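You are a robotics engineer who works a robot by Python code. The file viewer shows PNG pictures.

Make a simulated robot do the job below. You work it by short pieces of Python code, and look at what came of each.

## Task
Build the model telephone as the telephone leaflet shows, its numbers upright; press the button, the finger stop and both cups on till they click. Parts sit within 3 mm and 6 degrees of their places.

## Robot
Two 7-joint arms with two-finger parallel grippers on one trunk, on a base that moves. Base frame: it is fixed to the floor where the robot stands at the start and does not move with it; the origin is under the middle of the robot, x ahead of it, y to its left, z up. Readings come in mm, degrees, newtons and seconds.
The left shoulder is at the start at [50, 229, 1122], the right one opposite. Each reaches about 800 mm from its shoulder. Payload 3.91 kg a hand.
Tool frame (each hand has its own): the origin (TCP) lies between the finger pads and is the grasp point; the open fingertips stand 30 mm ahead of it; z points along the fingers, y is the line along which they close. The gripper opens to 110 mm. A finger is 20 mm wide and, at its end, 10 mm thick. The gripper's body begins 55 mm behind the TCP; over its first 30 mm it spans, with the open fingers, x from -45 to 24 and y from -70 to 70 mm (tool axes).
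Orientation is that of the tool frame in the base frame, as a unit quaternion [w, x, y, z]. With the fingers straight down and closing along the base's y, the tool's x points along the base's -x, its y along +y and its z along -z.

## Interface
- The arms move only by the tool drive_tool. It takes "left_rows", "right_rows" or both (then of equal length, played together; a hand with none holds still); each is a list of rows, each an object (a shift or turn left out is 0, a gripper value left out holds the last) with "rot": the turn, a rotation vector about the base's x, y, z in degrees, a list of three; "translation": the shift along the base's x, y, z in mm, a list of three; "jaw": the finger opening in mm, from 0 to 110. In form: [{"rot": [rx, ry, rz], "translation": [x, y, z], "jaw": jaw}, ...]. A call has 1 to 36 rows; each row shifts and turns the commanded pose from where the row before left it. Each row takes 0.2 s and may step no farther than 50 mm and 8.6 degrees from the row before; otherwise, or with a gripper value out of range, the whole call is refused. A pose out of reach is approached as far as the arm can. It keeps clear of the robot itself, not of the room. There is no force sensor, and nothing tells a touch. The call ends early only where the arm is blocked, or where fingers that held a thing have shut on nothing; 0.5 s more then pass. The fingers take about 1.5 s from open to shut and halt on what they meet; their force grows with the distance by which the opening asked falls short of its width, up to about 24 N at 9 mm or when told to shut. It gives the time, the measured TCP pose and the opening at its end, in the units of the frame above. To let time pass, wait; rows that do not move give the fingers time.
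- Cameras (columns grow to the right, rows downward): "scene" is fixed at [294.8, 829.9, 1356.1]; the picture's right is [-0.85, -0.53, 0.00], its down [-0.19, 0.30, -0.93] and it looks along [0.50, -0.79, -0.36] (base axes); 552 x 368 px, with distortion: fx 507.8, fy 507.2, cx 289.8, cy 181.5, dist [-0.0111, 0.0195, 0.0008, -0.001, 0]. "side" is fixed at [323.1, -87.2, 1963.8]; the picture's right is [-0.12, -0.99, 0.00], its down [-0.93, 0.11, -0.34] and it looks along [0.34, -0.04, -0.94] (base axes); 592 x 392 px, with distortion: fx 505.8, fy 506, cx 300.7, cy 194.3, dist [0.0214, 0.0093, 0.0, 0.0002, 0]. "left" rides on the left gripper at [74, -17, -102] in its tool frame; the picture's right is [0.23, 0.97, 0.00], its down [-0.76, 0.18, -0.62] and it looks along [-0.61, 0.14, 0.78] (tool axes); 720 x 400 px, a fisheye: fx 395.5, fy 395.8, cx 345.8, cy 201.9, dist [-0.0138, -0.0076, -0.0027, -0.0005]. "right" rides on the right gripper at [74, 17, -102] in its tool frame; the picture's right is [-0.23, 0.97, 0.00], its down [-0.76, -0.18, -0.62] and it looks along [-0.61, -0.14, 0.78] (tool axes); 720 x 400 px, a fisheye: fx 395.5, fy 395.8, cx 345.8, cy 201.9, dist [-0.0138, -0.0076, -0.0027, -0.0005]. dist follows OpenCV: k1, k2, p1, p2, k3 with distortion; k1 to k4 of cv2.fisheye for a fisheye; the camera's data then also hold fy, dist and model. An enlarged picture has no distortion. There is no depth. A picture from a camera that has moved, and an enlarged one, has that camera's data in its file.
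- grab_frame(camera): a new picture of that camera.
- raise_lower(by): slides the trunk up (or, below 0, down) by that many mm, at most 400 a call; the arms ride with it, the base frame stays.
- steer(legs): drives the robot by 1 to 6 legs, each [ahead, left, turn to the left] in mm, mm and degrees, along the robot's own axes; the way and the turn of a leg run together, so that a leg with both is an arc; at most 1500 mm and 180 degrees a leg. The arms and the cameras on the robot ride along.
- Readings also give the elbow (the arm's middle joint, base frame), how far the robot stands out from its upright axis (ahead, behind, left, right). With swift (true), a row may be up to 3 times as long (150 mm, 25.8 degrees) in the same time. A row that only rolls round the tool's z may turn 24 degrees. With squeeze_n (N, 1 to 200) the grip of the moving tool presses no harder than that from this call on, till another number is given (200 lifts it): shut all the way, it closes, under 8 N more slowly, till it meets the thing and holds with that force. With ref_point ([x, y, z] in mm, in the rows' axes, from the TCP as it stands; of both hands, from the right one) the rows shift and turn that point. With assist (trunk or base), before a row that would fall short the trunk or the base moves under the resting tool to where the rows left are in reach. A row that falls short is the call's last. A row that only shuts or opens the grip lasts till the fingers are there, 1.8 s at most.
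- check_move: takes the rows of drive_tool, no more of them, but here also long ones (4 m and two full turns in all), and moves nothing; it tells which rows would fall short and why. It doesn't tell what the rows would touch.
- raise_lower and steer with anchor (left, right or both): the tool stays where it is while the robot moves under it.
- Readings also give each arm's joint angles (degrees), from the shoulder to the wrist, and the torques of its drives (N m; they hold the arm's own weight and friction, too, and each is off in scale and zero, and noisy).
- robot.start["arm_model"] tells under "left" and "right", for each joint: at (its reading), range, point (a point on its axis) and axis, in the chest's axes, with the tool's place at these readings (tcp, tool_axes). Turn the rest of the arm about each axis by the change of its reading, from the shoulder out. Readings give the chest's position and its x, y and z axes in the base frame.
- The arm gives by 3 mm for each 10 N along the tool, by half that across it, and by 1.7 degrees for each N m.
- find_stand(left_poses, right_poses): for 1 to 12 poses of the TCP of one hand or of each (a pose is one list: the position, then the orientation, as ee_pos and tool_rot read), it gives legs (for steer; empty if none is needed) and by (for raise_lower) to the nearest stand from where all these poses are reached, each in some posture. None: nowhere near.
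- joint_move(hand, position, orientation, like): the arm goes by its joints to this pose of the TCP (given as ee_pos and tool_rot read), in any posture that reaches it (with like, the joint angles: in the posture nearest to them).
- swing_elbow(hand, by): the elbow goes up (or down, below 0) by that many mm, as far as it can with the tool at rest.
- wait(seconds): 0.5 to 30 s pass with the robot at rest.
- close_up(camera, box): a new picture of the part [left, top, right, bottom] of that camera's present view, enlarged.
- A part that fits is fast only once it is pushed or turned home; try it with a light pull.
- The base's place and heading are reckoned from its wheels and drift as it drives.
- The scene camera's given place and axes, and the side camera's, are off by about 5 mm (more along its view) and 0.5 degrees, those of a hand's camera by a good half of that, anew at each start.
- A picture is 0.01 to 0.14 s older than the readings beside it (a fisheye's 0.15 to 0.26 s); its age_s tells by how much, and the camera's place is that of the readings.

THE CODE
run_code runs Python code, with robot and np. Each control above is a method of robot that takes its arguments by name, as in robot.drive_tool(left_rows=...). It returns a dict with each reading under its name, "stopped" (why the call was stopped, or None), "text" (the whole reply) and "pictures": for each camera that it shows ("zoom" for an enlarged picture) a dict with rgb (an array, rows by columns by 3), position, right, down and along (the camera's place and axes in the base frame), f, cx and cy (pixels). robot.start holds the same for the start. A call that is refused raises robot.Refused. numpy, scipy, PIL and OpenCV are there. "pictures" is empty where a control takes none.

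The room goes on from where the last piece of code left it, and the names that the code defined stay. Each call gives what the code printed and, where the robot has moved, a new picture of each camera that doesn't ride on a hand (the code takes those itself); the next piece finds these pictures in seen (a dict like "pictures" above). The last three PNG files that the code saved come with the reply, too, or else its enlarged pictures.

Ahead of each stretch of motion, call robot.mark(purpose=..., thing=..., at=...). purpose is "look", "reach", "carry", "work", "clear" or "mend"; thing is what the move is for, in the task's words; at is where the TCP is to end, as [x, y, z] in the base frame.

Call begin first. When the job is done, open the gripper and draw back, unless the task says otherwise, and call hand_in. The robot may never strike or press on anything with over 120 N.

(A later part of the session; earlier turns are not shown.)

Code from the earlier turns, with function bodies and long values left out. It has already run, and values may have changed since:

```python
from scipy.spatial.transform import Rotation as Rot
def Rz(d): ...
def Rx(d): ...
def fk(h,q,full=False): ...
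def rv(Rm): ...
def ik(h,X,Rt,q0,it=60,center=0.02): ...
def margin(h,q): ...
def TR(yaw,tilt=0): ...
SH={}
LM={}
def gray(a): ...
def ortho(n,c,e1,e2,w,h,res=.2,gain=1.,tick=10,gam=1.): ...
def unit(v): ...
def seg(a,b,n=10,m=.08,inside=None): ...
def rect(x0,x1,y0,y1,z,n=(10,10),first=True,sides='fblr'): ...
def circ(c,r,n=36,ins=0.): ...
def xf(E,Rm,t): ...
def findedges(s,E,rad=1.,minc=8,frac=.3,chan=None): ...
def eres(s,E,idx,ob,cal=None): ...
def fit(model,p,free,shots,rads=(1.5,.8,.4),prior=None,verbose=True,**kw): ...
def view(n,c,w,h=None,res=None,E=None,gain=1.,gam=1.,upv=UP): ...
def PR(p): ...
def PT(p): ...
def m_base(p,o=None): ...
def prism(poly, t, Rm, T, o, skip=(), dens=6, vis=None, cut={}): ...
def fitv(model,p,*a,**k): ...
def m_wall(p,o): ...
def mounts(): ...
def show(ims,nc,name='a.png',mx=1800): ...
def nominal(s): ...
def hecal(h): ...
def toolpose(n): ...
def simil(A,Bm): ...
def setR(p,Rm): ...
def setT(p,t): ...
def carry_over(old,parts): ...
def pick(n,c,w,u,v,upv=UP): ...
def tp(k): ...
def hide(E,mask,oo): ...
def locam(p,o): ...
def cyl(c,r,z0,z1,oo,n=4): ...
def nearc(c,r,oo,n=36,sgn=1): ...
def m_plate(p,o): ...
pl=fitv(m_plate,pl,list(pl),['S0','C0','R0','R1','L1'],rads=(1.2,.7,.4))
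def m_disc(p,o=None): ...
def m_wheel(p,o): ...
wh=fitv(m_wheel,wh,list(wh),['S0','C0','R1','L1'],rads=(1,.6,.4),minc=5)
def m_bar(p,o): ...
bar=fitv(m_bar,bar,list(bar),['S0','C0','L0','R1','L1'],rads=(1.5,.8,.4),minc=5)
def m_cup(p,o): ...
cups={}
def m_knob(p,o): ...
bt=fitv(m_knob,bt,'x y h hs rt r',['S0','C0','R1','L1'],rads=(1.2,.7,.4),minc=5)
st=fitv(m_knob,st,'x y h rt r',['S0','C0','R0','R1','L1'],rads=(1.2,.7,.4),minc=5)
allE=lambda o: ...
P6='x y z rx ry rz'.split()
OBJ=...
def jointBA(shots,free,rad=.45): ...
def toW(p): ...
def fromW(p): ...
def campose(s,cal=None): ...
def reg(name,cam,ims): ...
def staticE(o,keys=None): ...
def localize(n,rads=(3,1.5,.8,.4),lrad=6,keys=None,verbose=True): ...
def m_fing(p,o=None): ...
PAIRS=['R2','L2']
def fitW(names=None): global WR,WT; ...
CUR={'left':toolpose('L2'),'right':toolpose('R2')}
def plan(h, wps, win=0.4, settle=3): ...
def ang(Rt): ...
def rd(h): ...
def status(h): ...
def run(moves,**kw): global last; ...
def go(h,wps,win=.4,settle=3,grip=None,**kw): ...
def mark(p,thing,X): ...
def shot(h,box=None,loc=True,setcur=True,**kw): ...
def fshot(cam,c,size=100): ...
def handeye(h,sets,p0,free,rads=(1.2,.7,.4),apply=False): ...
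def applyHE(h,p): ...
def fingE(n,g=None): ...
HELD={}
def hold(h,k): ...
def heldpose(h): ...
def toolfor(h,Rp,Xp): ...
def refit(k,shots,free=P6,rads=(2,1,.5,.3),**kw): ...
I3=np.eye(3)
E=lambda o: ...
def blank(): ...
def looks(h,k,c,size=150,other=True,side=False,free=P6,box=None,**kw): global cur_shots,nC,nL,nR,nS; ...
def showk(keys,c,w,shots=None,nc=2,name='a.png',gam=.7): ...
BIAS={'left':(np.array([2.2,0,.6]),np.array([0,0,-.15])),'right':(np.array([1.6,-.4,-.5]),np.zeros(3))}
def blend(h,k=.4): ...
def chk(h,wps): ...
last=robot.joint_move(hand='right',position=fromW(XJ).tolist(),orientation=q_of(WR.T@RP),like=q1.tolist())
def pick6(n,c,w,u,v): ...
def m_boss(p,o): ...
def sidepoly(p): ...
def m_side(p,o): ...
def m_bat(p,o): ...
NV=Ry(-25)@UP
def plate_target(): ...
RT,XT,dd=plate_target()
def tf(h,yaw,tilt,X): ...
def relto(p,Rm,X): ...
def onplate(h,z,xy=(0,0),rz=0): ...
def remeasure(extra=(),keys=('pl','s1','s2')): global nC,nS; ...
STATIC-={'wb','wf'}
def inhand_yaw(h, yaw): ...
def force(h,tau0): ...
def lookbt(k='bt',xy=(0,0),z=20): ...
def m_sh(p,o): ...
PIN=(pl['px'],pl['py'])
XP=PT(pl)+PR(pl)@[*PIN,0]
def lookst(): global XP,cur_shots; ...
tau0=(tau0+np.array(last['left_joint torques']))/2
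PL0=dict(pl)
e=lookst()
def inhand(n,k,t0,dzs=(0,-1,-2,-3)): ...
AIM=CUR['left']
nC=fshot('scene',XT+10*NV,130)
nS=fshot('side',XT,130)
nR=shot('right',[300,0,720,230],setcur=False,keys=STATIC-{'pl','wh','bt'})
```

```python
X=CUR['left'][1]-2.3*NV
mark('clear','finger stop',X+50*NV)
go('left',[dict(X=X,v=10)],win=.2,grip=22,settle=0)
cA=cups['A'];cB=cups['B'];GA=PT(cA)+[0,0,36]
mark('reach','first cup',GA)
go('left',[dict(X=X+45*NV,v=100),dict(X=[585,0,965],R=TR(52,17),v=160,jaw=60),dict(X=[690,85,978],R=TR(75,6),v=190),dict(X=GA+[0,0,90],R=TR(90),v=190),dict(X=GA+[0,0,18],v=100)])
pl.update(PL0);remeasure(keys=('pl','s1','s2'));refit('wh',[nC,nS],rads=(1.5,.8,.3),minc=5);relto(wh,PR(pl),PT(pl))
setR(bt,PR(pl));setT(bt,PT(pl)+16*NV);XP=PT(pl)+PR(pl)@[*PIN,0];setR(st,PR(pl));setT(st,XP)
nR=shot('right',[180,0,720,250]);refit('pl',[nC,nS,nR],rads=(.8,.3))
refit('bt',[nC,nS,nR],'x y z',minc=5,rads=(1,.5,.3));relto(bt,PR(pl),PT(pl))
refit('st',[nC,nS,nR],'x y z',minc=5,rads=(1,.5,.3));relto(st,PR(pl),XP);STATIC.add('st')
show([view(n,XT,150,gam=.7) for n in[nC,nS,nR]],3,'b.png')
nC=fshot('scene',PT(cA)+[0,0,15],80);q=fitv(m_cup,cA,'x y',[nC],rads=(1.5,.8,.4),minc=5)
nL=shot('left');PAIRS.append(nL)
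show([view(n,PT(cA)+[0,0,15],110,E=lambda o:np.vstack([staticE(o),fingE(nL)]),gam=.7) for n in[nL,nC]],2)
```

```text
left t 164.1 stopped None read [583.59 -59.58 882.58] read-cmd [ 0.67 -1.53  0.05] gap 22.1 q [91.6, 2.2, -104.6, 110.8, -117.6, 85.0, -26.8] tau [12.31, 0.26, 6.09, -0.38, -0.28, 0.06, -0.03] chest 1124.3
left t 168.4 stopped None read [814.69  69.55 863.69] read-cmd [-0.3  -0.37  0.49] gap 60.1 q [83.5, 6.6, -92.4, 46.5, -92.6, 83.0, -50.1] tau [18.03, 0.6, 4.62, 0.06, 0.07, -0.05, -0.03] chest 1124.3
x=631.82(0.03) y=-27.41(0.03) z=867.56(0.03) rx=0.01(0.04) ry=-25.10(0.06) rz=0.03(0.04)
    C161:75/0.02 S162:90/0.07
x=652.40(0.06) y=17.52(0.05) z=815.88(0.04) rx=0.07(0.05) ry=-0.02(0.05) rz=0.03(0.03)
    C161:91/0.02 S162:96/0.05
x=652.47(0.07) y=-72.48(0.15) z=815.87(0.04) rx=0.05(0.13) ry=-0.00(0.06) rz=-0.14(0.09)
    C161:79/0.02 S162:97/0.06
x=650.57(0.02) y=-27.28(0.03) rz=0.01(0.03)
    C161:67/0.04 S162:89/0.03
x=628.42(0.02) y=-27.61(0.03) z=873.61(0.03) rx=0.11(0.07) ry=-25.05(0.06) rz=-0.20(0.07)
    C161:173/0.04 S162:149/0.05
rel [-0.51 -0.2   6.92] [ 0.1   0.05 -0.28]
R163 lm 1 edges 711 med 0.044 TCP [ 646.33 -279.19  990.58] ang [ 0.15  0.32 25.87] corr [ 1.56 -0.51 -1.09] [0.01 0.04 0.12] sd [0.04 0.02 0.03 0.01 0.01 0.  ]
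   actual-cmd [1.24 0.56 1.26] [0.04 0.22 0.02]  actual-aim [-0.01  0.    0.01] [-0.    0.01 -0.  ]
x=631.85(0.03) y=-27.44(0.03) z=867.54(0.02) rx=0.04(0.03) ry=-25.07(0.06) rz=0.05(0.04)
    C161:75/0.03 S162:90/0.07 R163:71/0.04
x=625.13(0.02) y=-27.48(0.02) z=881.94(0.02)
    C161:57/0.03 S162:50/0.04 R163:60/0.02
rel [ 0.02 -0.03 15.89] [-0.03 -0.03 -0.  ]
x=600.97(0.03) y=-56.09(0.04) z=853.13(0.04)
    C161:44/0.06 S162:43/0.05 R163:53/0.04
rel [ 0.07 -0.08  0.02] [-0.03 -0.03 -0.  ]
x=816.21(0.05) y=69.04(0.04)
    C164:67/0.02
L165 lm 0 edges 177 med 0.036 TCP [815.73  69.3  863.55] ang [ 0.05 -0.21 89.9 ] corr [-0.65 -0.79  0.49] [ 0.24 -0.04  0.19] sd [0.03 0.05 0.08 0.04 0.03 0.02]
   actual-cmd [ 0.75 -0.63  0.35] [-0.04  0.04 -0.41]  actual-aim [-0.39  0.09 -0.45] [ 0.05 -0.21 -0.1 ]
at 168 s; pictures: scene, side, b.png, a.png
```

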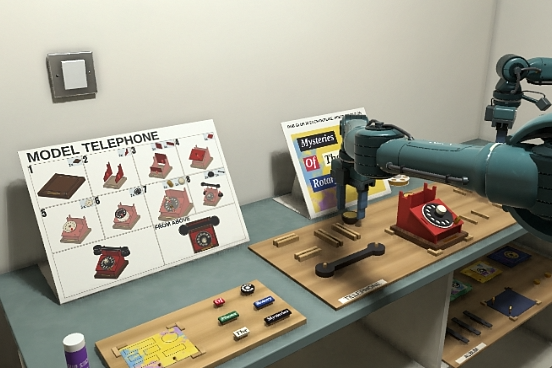

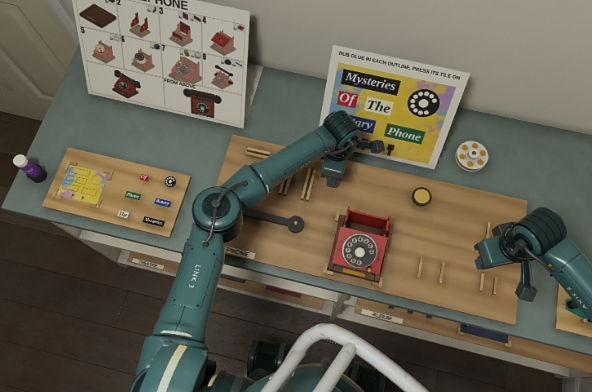

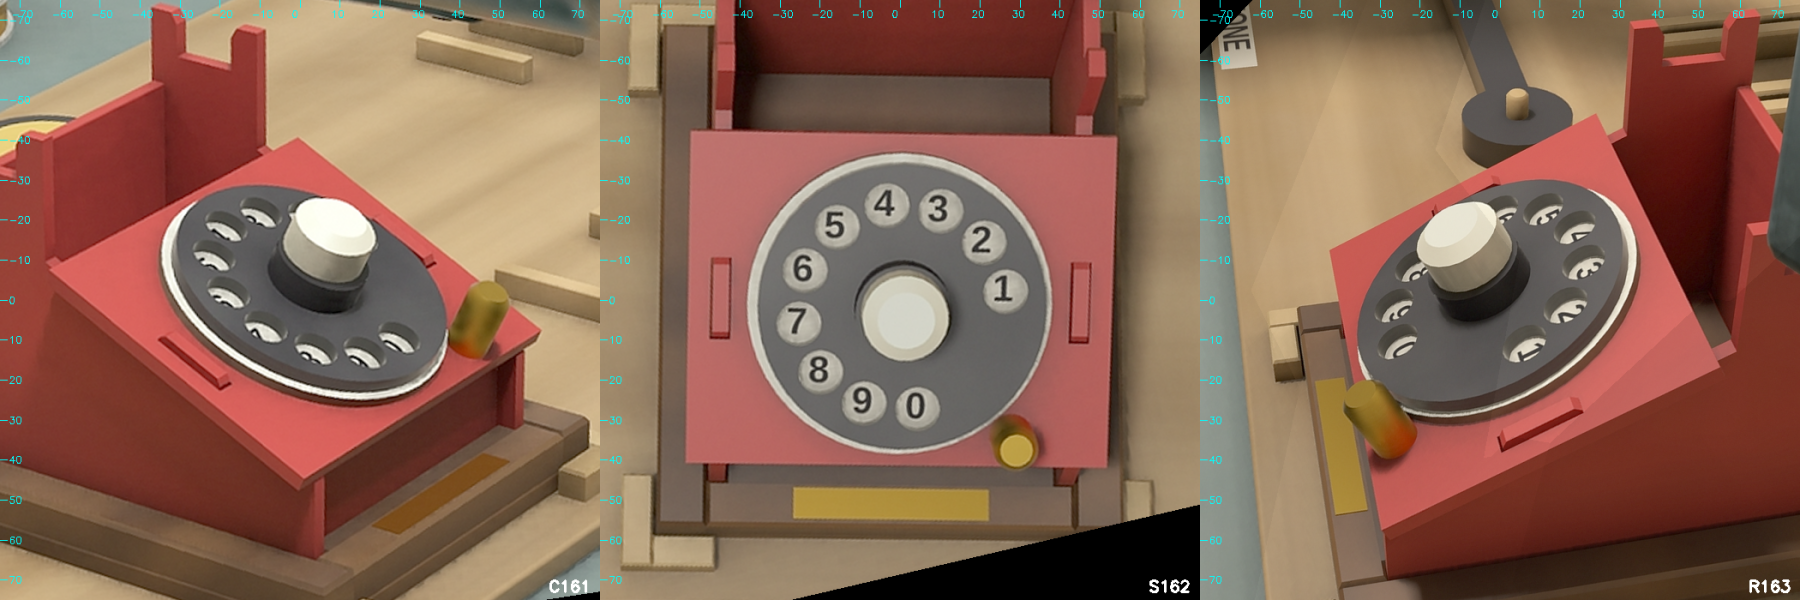

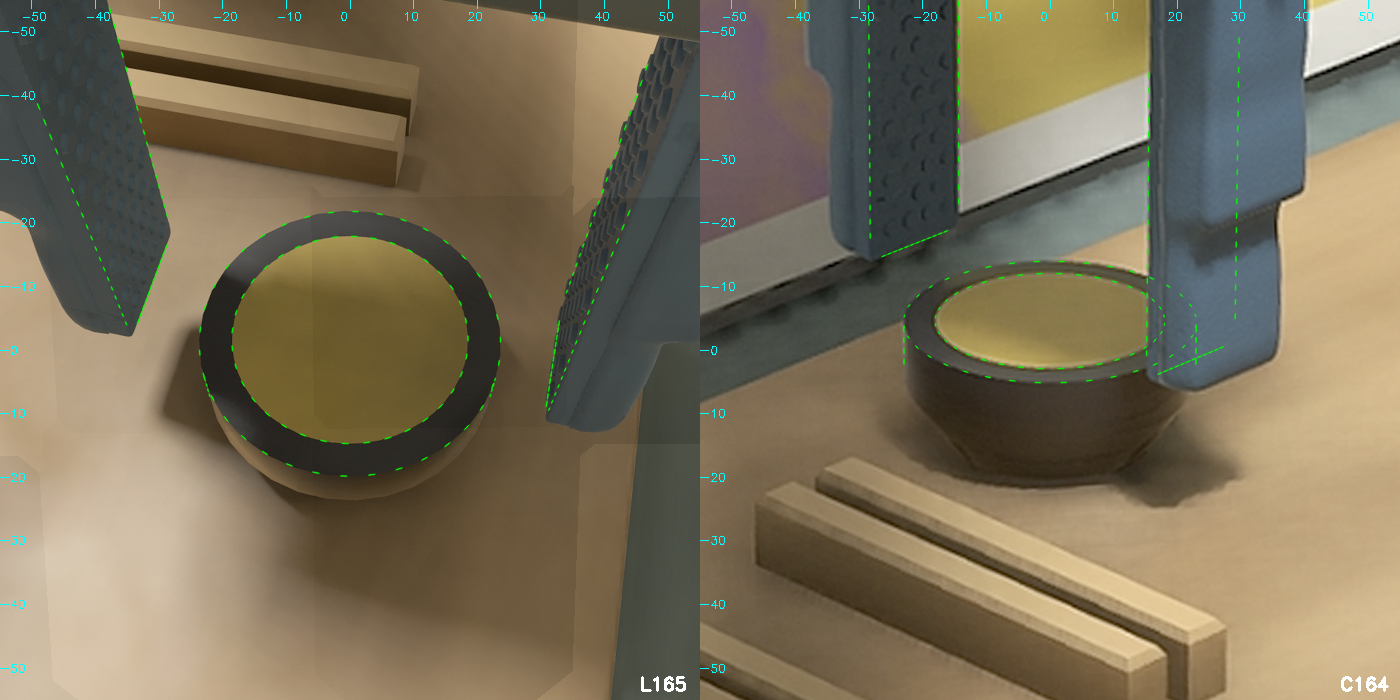

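```python
blend('left',.3)
go('left',[dict(X=GA,R=TR(90),v=50)],grip=0,settle=2)
nL=shot('left',[180,0,520,220]);hold('left','cA');print(HELD['left'][2]);LM['cupA0']['alive']=False
CUR['left']=(TR(90),CUR['left'][1]);hold('left','cA')
def peg(s): return PT(bar)+PR(bar)@[0,s*75,12]
X=CUR['left'][1];mark('carry','first cup',toolfor('left',I3,peg(1))['X']);blend('left',.6)
go('left',[dict(X=X+[0,0,50],v=110),dict(toolfor('left',I3,peg(1)+[0,0,52]),v=200),dict(toolfor('left',I3,peg(1)+[0,0,14.5]),v=80)])
def lookcup(h,k,s):
    global cur_shots
    nC=fshot('scene',PT(bar)+[0,0,15],190);nS=fshot('side',PT(bar),200);refit('bar',[nC,nS],'x y rz',rads=(1.5,.8,.35),minc=5)
    n=shot(h,rads=(3,2,1.2,.7,.35));cur_shots=[n,nC,nS];p=heldpose(h);print('pred',PT(p)-peg(s))
    refit(k,cur_shots,'x y z rx ry',rads=(2.5,1.5,.8,.3),minc=5,prior=dict(rx=1,ry=1));Rt,X=CUR[h];print('in hand',Rt.T@(PT(p)-X))
    return relto(p,I3,peg(s))
e=lookcup('left','cA',1);showk(['cA','bar'],peg(1)+[0,-10,15],110,nc=3)
```

```text
left t 170.4 stopped None read [817.08  69.17 845.89] read-cmd [ 1.56 -0.68  0.2 ] gap 45.2 q [81.9, 5.6, -92.9, 44.3, -93.1, 81.7, -50.7] tau [17.58, -0.56, 4.48, 0.06, 0.11, -0.03, -0.03] chest 1124.3
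L166 lm 0 edges 78 med 0.017 TCP [816.25  69.08 846.41] ang [ 0.23  0.39 90.85] corr [-1.56  0.27  0.4 ] [0.36 0.38 0.65] sd [0.08 0.07 0.15 0.2  0.22 0.8 ]
   actual-cmd [ 0.74 -0.76  0.71] [0.2  0.42 0.5 ]  actual-aim [ 0.12 -0.12  0.41] [0.24 0.39 0.85]
[ 0.03 -0.12 36.41]
left t 173.7 stopped None read [671.79 279.01 871.71] read-cmd [ 1.   -0.4  -0.79] gap 45.2 q [85.4, 56.9, -95.1, 102.6, -94.4, 81.9, -43.7] tau [12.43, 1.57, 6.43, 0.25, 0.07, -0.06, 0.0] chest 1121.3
x=670.89(0.02) y=203.75(0.03) rz=-0.23(0.02)
    C167:139/0.03 S168:112/0.03
L169 lm 6 edges 24 med 0.016 TCP [671.02 279.24 872.7 ] ang [ 0.1   0.02 90.27] corr [-1.86  0.19  0.84] [0.12 0.04 0.19] sd [0.09 0.12 0.28 0.07 0.12 0.03]
   actual-cmd [ 0.22 -0.17  0.19] [0.09 0.03 0.01]  actual-aim [-0.25  0.56 -0.21] [0.1  0.02 0.27]
pred [-0.31  0.68 14.29]
x=671.21(0.07) y=279.07(0.08) z=836.63(0.03) rx=-0.26(0.16) ry=-0.45(0.15)
    L169:79/0.06 C167:50/0.03 S168:37/0.05
in hand [ 0.24 -0.2  36.07]
rel [ 0.01  0.33 14.63] [-0.26 -0.45  0.27]
at 174 s; pictures: scene, side, a.png
```

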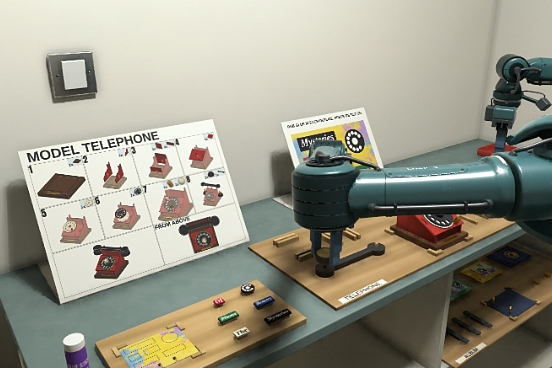

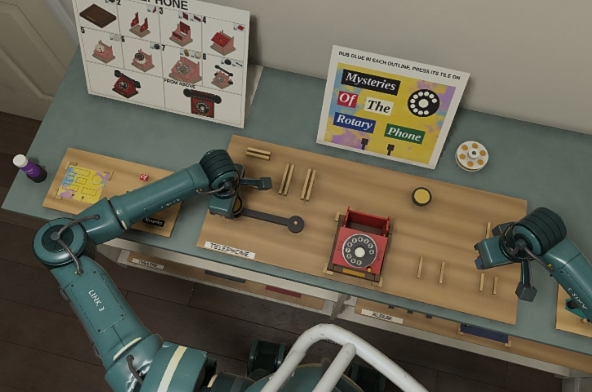

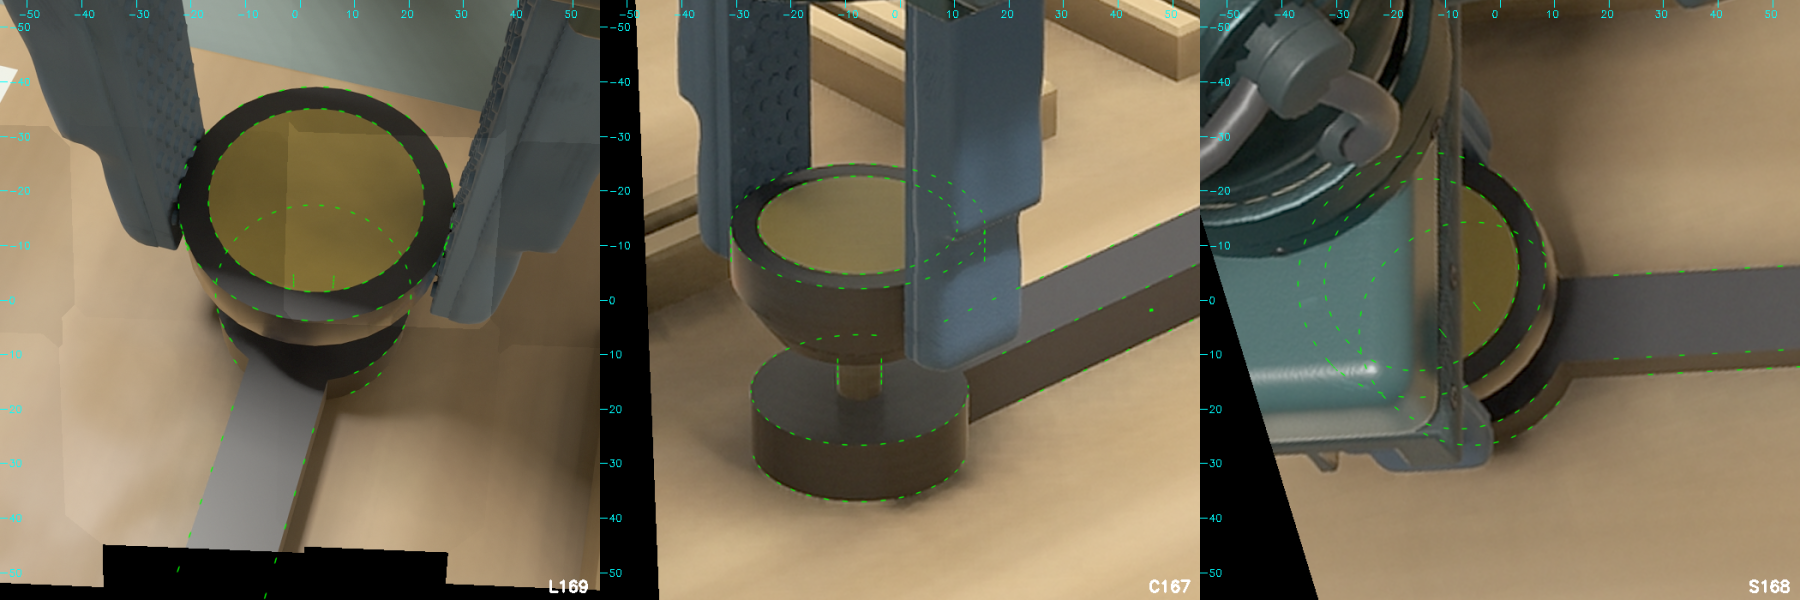

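```python
cA.update(rx=-.1,ry=-.2);hold('left','cA');blend('left',.3);tau0=np.array(last['left_joint torques'])
go('left',[dict(toolfor('left',I3,peg(1)+[0,0,5.5]),v=14)],win=.2)
e=lookcup('left','cA',1);force('left',tau0)
if e[2]<6.8:
    mark('work','first cup',toolfor('left',I3,peg(1))['X'])
    go('left',[dict(X=CUR['left'][1]-[0,0,e[2]+9],v=12)],win=.2);AIM=CUR['left']
    e=lookcup('left','cA',1);force('left',tau0);give=CUR['left'][1][2]-AIM[1][2];print('give',give)
showk(['cA','bar'],peg(1)+[0,-10,10],110,nc=3)
```

```text
left t 175.4 stopped None read [670.71 279.35 862.91] read-cmd [-0.18  0.16 -0.46] gap 45.2 q [84.5, 56.7, -95.4, 102.4, -95.2, 80.9, -44.0] tau [12.56, 1.12, 6.28, 0.13, 0.01, -0.09, -0.01] chest 1121.3
x=670.86(0.02) y=203.72(0.03) rz=-0.22(0.02)
    C170:127/0.03 S171:107/0.03
L172 lm 6 edges 16 med 0.072 TCP [671.   278.18 863.35] ang [ 0.22  0.33 89.7 ] corr [-0.9   0.36  0.43] [0.19 0.33 0.12] sd [0.19 0.21 0.51 0.1  0.25 0.07]
   actual-cmd [ 0.11 -1.   -0.02] [ 0.08  0.14 -0.36]  actual-aim [-0.14 -0.67 -0.21] [ 0.01  0.12 -0.3 ]
pred [-0.16 -0.63  5.29]
x=671.13(0.07) y=277.70(0.07) z=827.68(0.04) rx=-0.62(0.15) ry=-0.20(0.18)
    L172:80/0.05 C170:49/0.05 S171:24/0.16
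in hand [ 0.62 -0.35 35.67]
rel [-0.02 -1.02  5.68] [-0.62 -0.2  -0.3 ]
axial force from torques 0.3 N full [-0.07 -0.3   0.51]
left t 177.7 stopped None read [672.08 277.4  856.11] read-cmd [ 1.19 -1.78  7.41] gap 45.2 q [83.6, 56.3, -95.6, 101.7, -95.9, 80.1, -44.2] tau [6.04, 0.5, 2.7, -0.2, -0.21, -1.02, 0.04] chest 1121.6
x=671.07(0.02) y=203.47(0.03) rz=-0.14(0.02)
    C173:123/0.03 S174:113/0.03
L175 lm 6 edges 19 med 0.025 TCP [671.27 278.51 857.39] ang [ 0.16 -0.04 89.79] corr [-0.9   0.5  -0.11] [0.13 0.   0.16] sd [0.07 0.12 0.29 0.07 0.14 0.04]
   actual-cmd [ 0.38 -0.67  8.7 ] [ 0.01 -0.24 -0.26]  actual-aim [0.27 0.32 8.72] [-0.06 -0.38  0.1 ]
pred [ 0.24 -0.1  -0.67]
x=671.31(0.07) y=278.41(0.07) z=821.94(0.03) rx=-0.19(0.14) ry=0.14(0.16)
    L175:79/0.05 C173:51/0.04 S174:36/0.06
in hand [ 0.2  -0.02 35.45]
rel [ 0.06 -0.07 -0.06] [-0.19  0.13 -0.21]
axial force from torques 12.8 N full [ 2.28 -3.94 16.62]
give 8.717522743569589
at 178 s; pictures: scene, side, a.png
```

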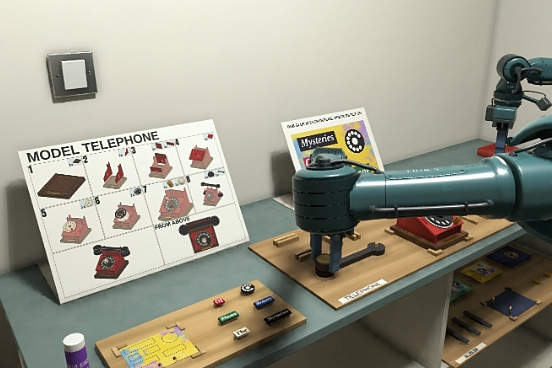

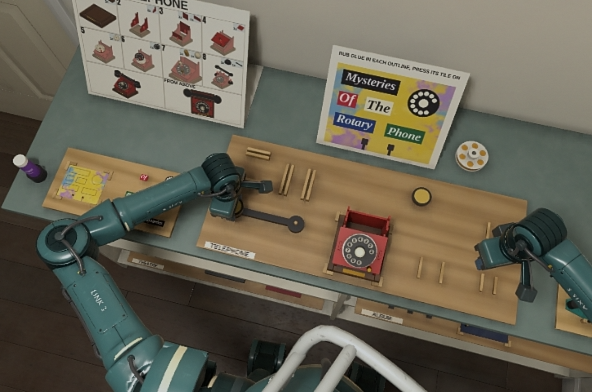

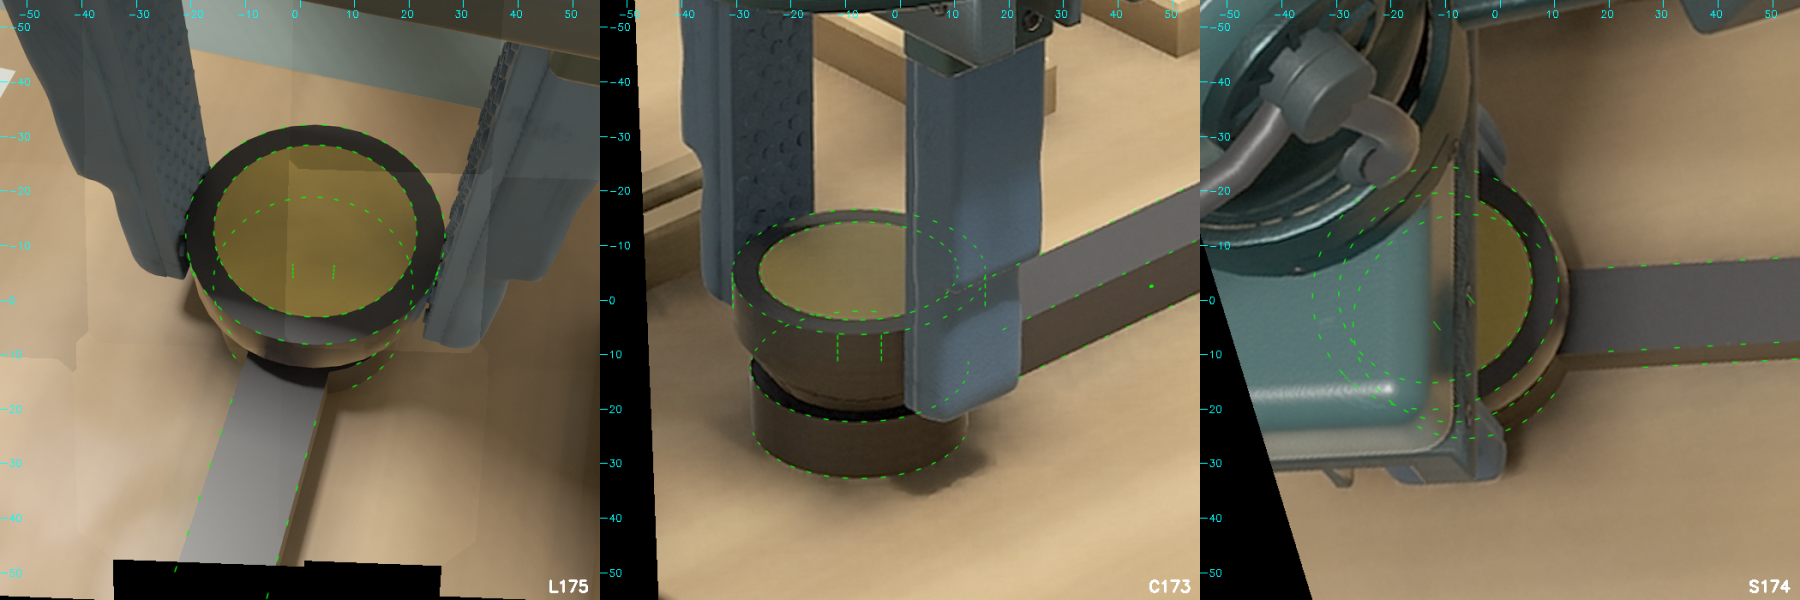

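```python
CUR['left']=AIM;BAR0=dict(bar)
mark('work','first cup',AIM[1]+[0,0,give+3.3])
go('left',[dict(X=AIM[1]+[0,0,give+3.3],v=14)],win=.2)
def pulltest(k,s):
    nC=fshot('scene',PT(BAR0)+[0,0,15],190);nS=fshot('side',PT(BAR0),200)
    for dz,rx in[(0,0),(1.7,s*1.05),(3,0)]:
        q=fitv(m_bar,dict(BAR0,z=810+dz,rx=rx),P6,[nC,nS],rads=(1.2,.7,.3),minc=5);print('ends z',[round((PT(q)+PR(q)@[0,t*75,0])[2],2) for t in(1,-1)])
    p=dict(OBJ[k][1]);p['z']=825;p=fitv(m_cup,p,'x y z rx',[nC,nS],rads=(1.5,.8,.3),minc=5)
    show([view(nC,PT(BAR0)+[0,0,10],190,120,res=.14,E=lambda o:m_bar(BAR0,o),gam=.7)],1)
pulltest('cA',1)
```

```text
left t 179.6 stopped None read [671.38 278.42 858.71] read-cmd [ 0.49 -0.76 -2.  ] gap 45.2 q [83.9, 56.7, -95.3, 102.4, -95.6, 80.6, -44.0] tau [12.62, 1.14, 6.31, 0.14, 0.01, -0.14, 0.0] chest 1120.5
x=670.91(0.04) y=204.03(0.05) z=809.80(0.07) rx=0.08(0.09) ry=0.19(0.19) rz=-0.09(0.04)
    C176:46/0.09 S177:109/0.03
ends z [np.float64(809.9), np.float64(809.7)]
x=669.96(0.03) y=203.76(0.03) z=813.12(0.03) rx=0.00(0.02) ry=0.25(0.10) rz=-0.10(0.02)
    C176:120/0.03 S177:107/0.02
ends z [np.float64(813.12), np.float64(813.12)]
x=669.96(0.03) y=203.76(0.03) z=813.12(0.03) rx=0.00(0.02) ry=0.25(0.10) rz=-0.10(0.02)
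    C176:120/0.03 S177:107/0.02
ends z [np.float64(813.12), np.float64(813.12)]
x=670.16(0.05) y=278.84(0.06) z=825.29(0.04) rx=-0.02(0.13)
    C176:52/0.02 S177:36/0.05
at 180 s; pictures: scene, side, a.png
```

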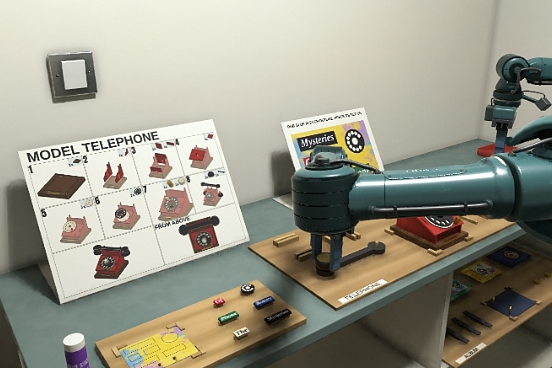

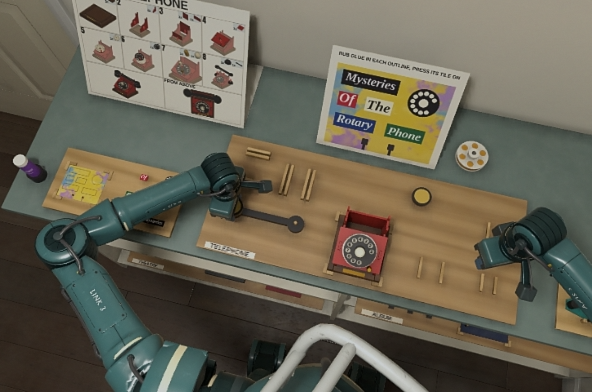

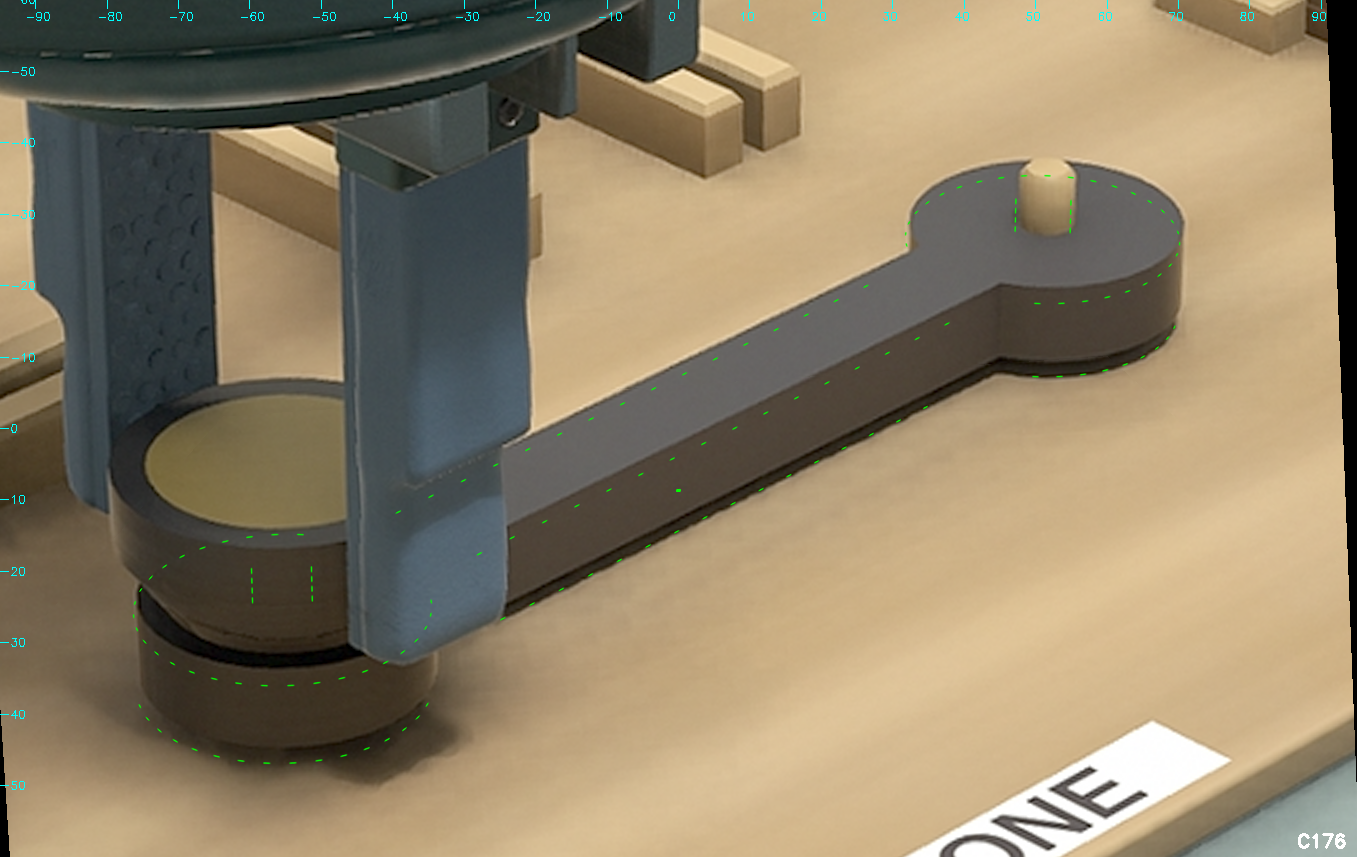

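```python
ch=toW(last['chest position'])
def simR(h,q,seq,n=8):
    q=np.array(q,float);Rc,Xc=seq[0];out=[];mm=1e9;s6=1e9;ee=0
    for Rn,X in seq[1:]:
        r=rv(Rn@Rc.T)
        for s in np.linspace(0,1,n+1)[1:]:
            q,e=ik(h,Xc+(np.array(X)-Xc)*s-ch,Rot.from_rotvec(r*s).as_matrix()@Rc,q,it=10,center=.01)
            mm=min(mm,margin(h,q));s6=min(s6,abs(q[5]));ee=max(ee,e)
        Rc,Xc=Rn,np.array(X,float);out.append((np.round(q),np.round(fk(h,q,True)[2][3]+ch)))
    return out,mm,s6,ee
o,*m=simR('right',last['right_joint angles'],[CUR['right'],(TR(-90),[806,-146,846]),(TR(-90),[780,60,900]),(TR(-90),[671,129,858]),(TR(-90),[671,191,841])]);print(o,m);qR=o[-1][0]
for a,l,z in[(560,100,1000),(620,100,1000),(660,130,1000),(600,150,1000),(560,180,1000),(620,50,1040)]:
    for g in(-25,0,25):
        RR=Rz(g)@Rx(90)@TR(-90);RL=Rz(g)@Rx(-90)@TR(90);C_=np.array([a,l,z],float);d=RR[:,2]
        oR,*mR=simR('right',qR,[(TR(-90),np.array([671,191,841.])),(TR(-90),[671,180,900]),(RR,C_-25*d),(RR,C_-100*d)])
        oL,*mL=simR('left',last['left_joint angles'],[CUR['left'],(TR(90),[671,285,920]),(RL,C_+120*d),(RL,C_+25*d),(TR(90),[693,-14,990]),(TR(90),[693,-14,935])])
        print((a,l,z,g),'R',oR[1][0],oR[1][1],np.round(mR),'L',oL[2][0],oL[2][1],np.round(mL))
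```

```text
[(array([  88.,   19., -104.,   58.,  -84.,   76.,  -52.]), array([ 565., -311., 1105.])), (array([  90.,  -11., -100.,   38.,  -82.,   84.,  -42.]), array([ 567., -150., 1119.])), (array([  88.,  -11., -102.,   62.,  -87.,   79.,  -17.]), array([ 566., -147., 1105.])), (array([  82.,  -23., -100.,   39.,  -90.,   80.,  -24.]), array([ 541.,  -87., 1079.]))] [np.float64(0.0), np.float64(76.2548721112942), np.float64(35.267898353851656)]
(560, 100, 1000, -25) R [  27.   29.  -60.  135. -164.   30.   25.] [ 403. -361.  877.] [ 0. 25. 28.] L [ 61.  59. -76. 104. -14.  71. -97.] [ 423.  487. 1041.] [26. 61.  0.]
(560, 100, 1000, 0) R [ 44.  35. -64. 121. -71.  22. -50.] [ 457. -391.  939.] [ 0. 22. 28.] L [  60.   74.  -82.  122.   -3.   42. -109.] [ 357.  524. 1073.] [21. 36.  0.]
(560, 100, 1000, 25) R [ 45.  23. -55. 100. -50.  59. -70.] [ 482. -332.  924.] [ 0. 57. 28.] L [  84.   82. -116.  140.   57.   19. -172.] [ 325.  536. 1107.] [ 0.  1. 78.]
(620, 100, 1000, -25) R [  41.   32.  -65.  125. -164.   22.   35.] [ 452. -374.  921.] [ 0. 18. 28.] L [ 63.  50. -73.  88. -16.  79. -95.] [ 459.  457. 1030.] [19. 65.  0.]
(620, 100, 1000, 0) R [ 44.  29. -57. 108. -63.  32. -59.] [ 467. -364.  929.] [ 0. 32. 28.] L [  59.   66.  -75.  110.   -8.   47. -102.] [ 393.  506. 1051.] [27. 41.  0.]
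(620, 100, 1000, 25) R [ 50.  18. -53.  84. -47.  67. -74.] [ 505. -305.  939.] [ 0. 62. 28.] L [  63.   75.  -88.  129.   37.   16. -149.] [ 354.  526. 1078.] [ 0.  6. 44.]
(660, 130, 1000, -25) R [  45.   25.  -65.  114. -158.   19.   30.] [ 478. -341.  925.] [ 0. 18. 28.] L [ 65.  46. -73.  75. -16.  88. -95.] [ 476.  442. 1032.] [ 7. 68.  0.]
(660, 130, 1000, 0) R [ 47.  21. -56.  97. -63.  36. -61.] [ 489. -321.  927.] [ 0. 36. 28.] L [  60.   63.  -73.   99.   -9.   56. -100.] [ 406.  499. 1047.] [27. 48.  0.]
(660, 130, 1000, 25) R [ 55.   9. -52.  69. -48.  72. -78.] [ 526. -259.  954.] [ 0. 64. 28.] L [  62.   74.  -83.  120.   19.   22. -128.] [ 357.  525. 1075.] [ 3. 13.  0.]
(600, 150, 1000, -25) R [  35.   19.  -62.  123. -164.   29.   27.] [ 443. -313.  881.] [ 0. 29. 28.] L [ 63.  58. -75.  91. -13.  83. -98.] [ 429.  485. 1046.] [13. 66.  0.]
(600, 150, 1000, 0) R [ 47.  24. -64. 108. -73.  25. -50.] [ 486. -334.  930.] [ 0. 25. 28.] L [  61.   75.  -80.  111.   -3.   54. -107.] [ 357.  525. 1075.] [27. 45.  0.]
(600, 150, 1000, 25) R [ 50.  12. -55.  85. -52.  62. -72.] [ 507. -273.  932.] [ 0. 59. 28.] L [  77.   86. -104.  130.   28.   26. -140.] [ 306.  539. 1107.] [ 3. 12.  0.]
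(560, 180, 1000, -25) R [  24.   10.  -61.  125. -164.   36.   17.] [ 401. -263.  844.] [ 0. 36. 28.] L [  63.   68.  -78.   99.  -11.   84. -102.] [ 390.  510. 1064.] [13. 66.  0.]
(560, 180, 1000, 0) R [ 55.  23. -77. 113. -88.  12. -32.] [ 509. -328.  957.] [ 0. 12. 28.] L [  64.   84.  -86.  116.   -1.   58. -112.] [ 314.  537. 1099.] [25. 46.  0.]
(560, 180, 1000, 25) R [ 47.  10. -58.  91. -57.  55. -68.] [ 500. -263.  921.] [ 0. 54. 28.] L [  88.   97. -117.  134.   17.   32. -133.] [ 246.  541. 1113.] [ 9. 21.  0.]
(620, 50, 1040, -25) R [  46.   42.  -61.  131. -153.   20.   35.] [ 446. -423.  962.] [ 0. 12. 28.] L [ 66.  45. -71.  92. -17.  71. -88.] [ 481.  438. 1034.] [27. 64.  0.]
(620, 50, 1040, 0) R [ 46.  38. -52. 113. -58.  36. -56.] [ 458. -403.  953.] [ 0. 36. 28.] L [ 63.  60. -73. 114. -14.  38. -91.] [ 421.  490. 1049.] [27. 36.  0.]
(620, 50, 1040, 25) R [ 52.  25. -50.  90. -43.  69. -70.] [ 502. -344.  956.] [ 0. 65. 28.] L [  55.   67.  -70.  134.   34.    0. -143.] [ 385.  508. 1047.] [ 0.  0. 64.]
at 180 s; pictures: none, as the robot has not moved
```

```python
X=CUR['left'][1]-[0,0,3.6];WAIT_L=np.array([680,335,950.])
mark('clear','first cup',WAIT_L)
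go('left',[dict(X=X,v=12)],win=.2,grip=58,settle=0)
go('left',[dict(X=X+[0,0,45],v=100),dict(X=WAIT_L,R=TR(90),v=140,jaw=34)],settle=0)
GB_=PT(cB)+[0,0,36];RCB=TR(-20)
mark('reach','second cup',GB_);blend('right')
go('right',[dict(X=GB_+[0,0,95],R=RCB,v=180,jaw=60),dict(X=GB_+[0,0,18],v=100)])
nC=fshot('scene',PT(bar)+[0,0,15],190);nS=fshot('side',PT(bar),200);bar['pegs']=0;refit('bar',[nC,nS],'x y rz',rads=(2,1,.35),minc=5)
setT(cA,peg(1));setR(cA,I3);refit('cA',[nC,nS],'x y z',rads=(1,.35),minc=5);print(PT(cA)-peg(1));STATIC.add('cA')
nS=fshot('side',PT(cB)+[0,0,15],80);q=fitv(m_cup,cB,'x y',[nS],rads=(1.5,.8,.4),minc=5)
nR=shot('right');PAIRS.append(nR)
r=chk('right',[dict(X=GB_),dict(X=GB_+[0,0,70]),dict(X=[795,0,925]),dict(X=[760,100,925]),dict(X=peg(-1)+[0,0,90]),dict(X=peg(-1)+[0,0,27])])
show([view(n,PT(cB)+[0,0,15],110,E=lambda o:np.vstack([staticE(o),fingE(nR)]),gam=.7) for n in[nR,nS]],2)
```

```text
left t 180.9 stopped None read [671.58 279.03 855.81] read-cmd [ 0.69 -0.15 -1.3 ] gap 58.2 q [83.5, 56.3, -95.5, 101.7, -95.7, 80.6, -44.2] tau [11.92, 0.61, 6.15, 0.54, 0.05, -0.07, -0.03] chest 1120.5
left t 182.7 stopped None read [681.18 336.01 950.7 ] read-cmd [1.29 0.01 0.68] gap 34.0 q [92.5, 62.6, -90.5, 98.7, -88.5, 91.5, -53.8] tau [11.94, 0.05, 6.28, -0.17, 0.0, -0.04, -0.01] chest 1124.4
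right t 185.8 stopped None read [ 805.51 -147.01  862.85] read-cmd [-0.04 -0.94 -0.2 ] gap 60.1 q [89.3, 19.8, -103.7, 59.0, -83.1, 77.9, -121.5] tau [14.29, 0.98, 3.87, -1.64, -0.02, 0.1, -0.1] chest 1122.6
x=670.32(0.01) y=204.12(0.03) rz=-0.20(0.02)
    C178:120/0.03 S179:106/0.03
x=670.58(0.02) y=279.15(0.02) z=822.09(0.03)
    C178:79/0.02 S179:79/0.02
[-0.01  0.03  0.09]
x=806.55(0.04) y=-145.95(0.03)
    S180:53/0.04
R181 lm 0 edges 106 med 0.028 TCP [ 806.6  -146.43  864.56] ang [  0.08   0.2  -19.75] corr [0.67 0.57 0.93] [0.14 0.04 0.03] sd [0.09 0.03 0.15 0.08 0.19 0.04]
   actual-cmd [ 1.05 -0.36  1.52] [0.22 0.25 0.36]  actual-aim [ 0.11 -0.49  0.56] [0.08 0.2  0.25]
every row is in reach
at 186 s; pictures: scene, side, a.png
```

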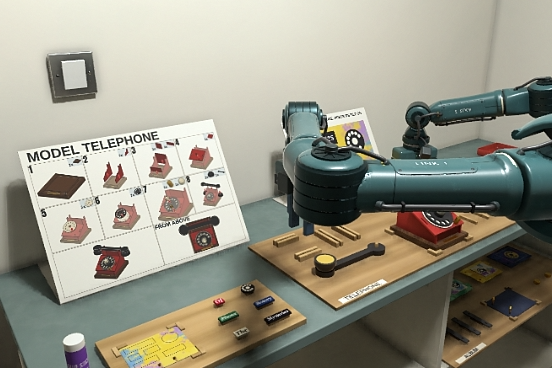

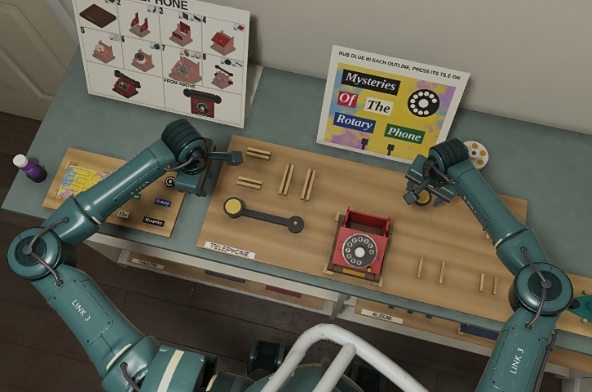

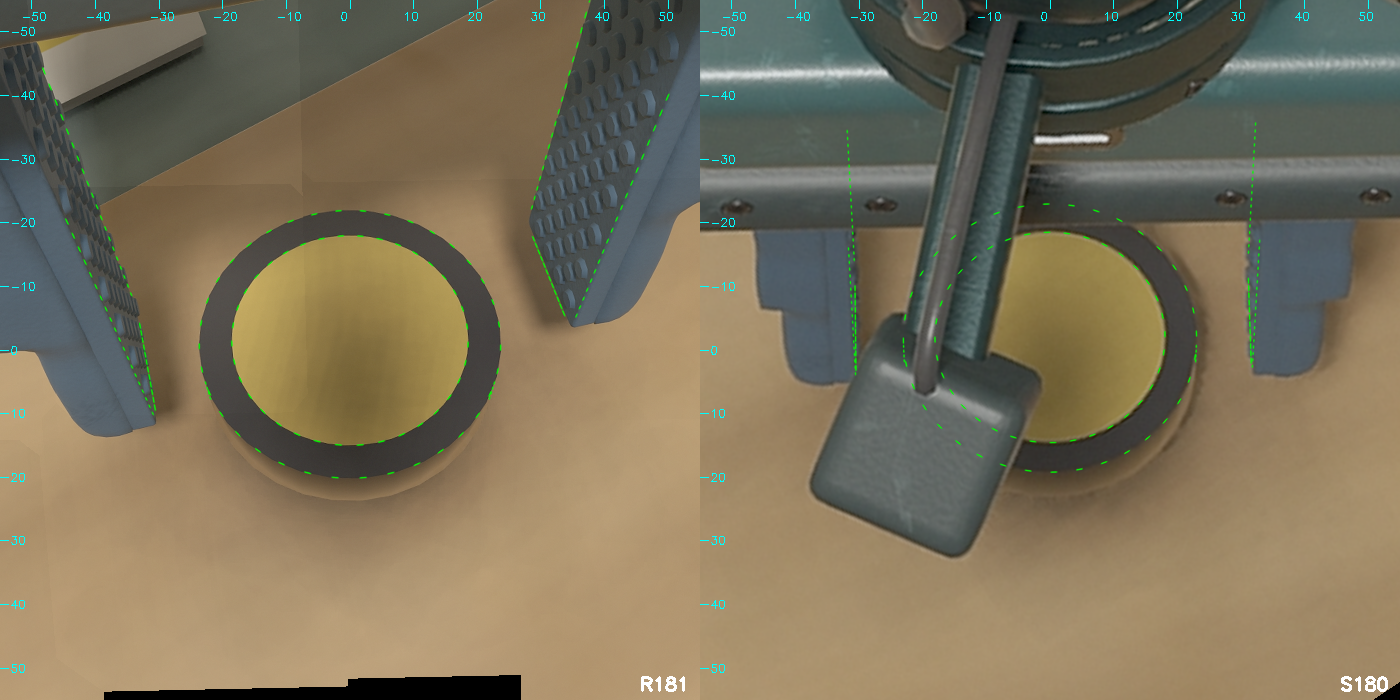

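```python
BIAS['right']=(np.array([.6,-.2,.9]),np.array([.1,0.1,.25]));blend('right',.3)
go('right',[dict(X=GB_,R=RCB,v=50)],grip=0,settle=2)
nR=shot('right',[180,0,520,220]);LM['cupB0']['alive']=False
CUR['right']=(RCB,CUR['right'][1]);hold('right','cB');print(HELD['right'][2]);inhand_yaw('right',-40)
X=CUR['right'][1];mark('carry','second cup',toolfor('right',I3,peg(-1))['X']);blend('right',.6)
go('right',[dict(X=X+[0,0,65],v=120),dict(X=[795,0,922],R=TR(-28),v=190),dict(X=[760,100,922],R=TR(-34),v=190),dict(toolfor('right',I3,peg(-1)+[0,0,55]),v=170),dict(toolfor('right',I3,peg(-1)+[0,0,14.5]),v=80)])
e=lookcup('right','cB',-1);showk(['cB','bar'],peg(-1)+[0,10,15],110,nc=3)
```

```text
right t 188.0 stopped None read [ 807.16 -145.43  845.45] read-cmd [1.58 0.19 0.78] gap 44.4 q [87.5, 19.1, -104.2, 58.0, -84.1, 76.1, -121.3] tau [14.08, 0.12, 3.75, -1.83, 0.01, 0.05, -0.12] chest 1122.6
R182 lm 0 edges 79 med 0.020 TCP [ 806.42 -145.59  845.83] ang [ -0.59   0.36 -20.25] corr [0.19 0.83 0.51] [-0.42  0.29 -0.08] sd [0.07 0.07 0.17 0.21 0.23 0.8 ]
   actual-cmd [0.84 0.04 1.17] [-0.41  0.56  0.08]  actual-aim [-0.07  0.35 -0.17] [-0.59  0.36 -0.25]
[-0.19 -0.3  35.83]
right t 192.1 stopped None read [668.78 130.28 870.35] read-cmd [-0.63  0.7  -0.98] gap 44.4 q [91.6, -11.8, -105.6, 62.9, -81.4, 76.4, -66.4] tau [11.97, 1.24, 4.29, -2.07, -0.05, 0.1, -0.1] chest 1122.5
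x=670.33(0.02) y=204.13(0.04) rz=-0.20(0.02)
    C183:114/0.03 S184:68/0.04
R185 lm 0 edges 137 med 0.018 TCP [668.95 129.96 871.37] ang [  0.14  -0.3  -39.9 ] corr [-0.09 -0.85  0.29] [-0.1  -0.11  0.07] sd [0.07 0.11 0.14 0.07 0.08 0.02]
   actual-cmd [-0.46  0.38  0.04] [ 0.31 -0.22  0.38]  actual-aim [-1.16  0.49 -0.96] [ 0.14 -0.3   0.1 ]
pred [-0.98  0.56 13.54]
x=669.37(0.05) y=129.96(0.05) z=835.45(0.03) rx=0.66(0.09) ry=-0.57(0.09)
    R185:80/0.04 C183:71/0.02 S184:32/0.09
in hand [-0.23  0.09 35.93]
rel [-0.69  0.84 13.45] [ 0.66 -0.57  0.1 ]
at 192 s; pictures: scene, side, a.png
```

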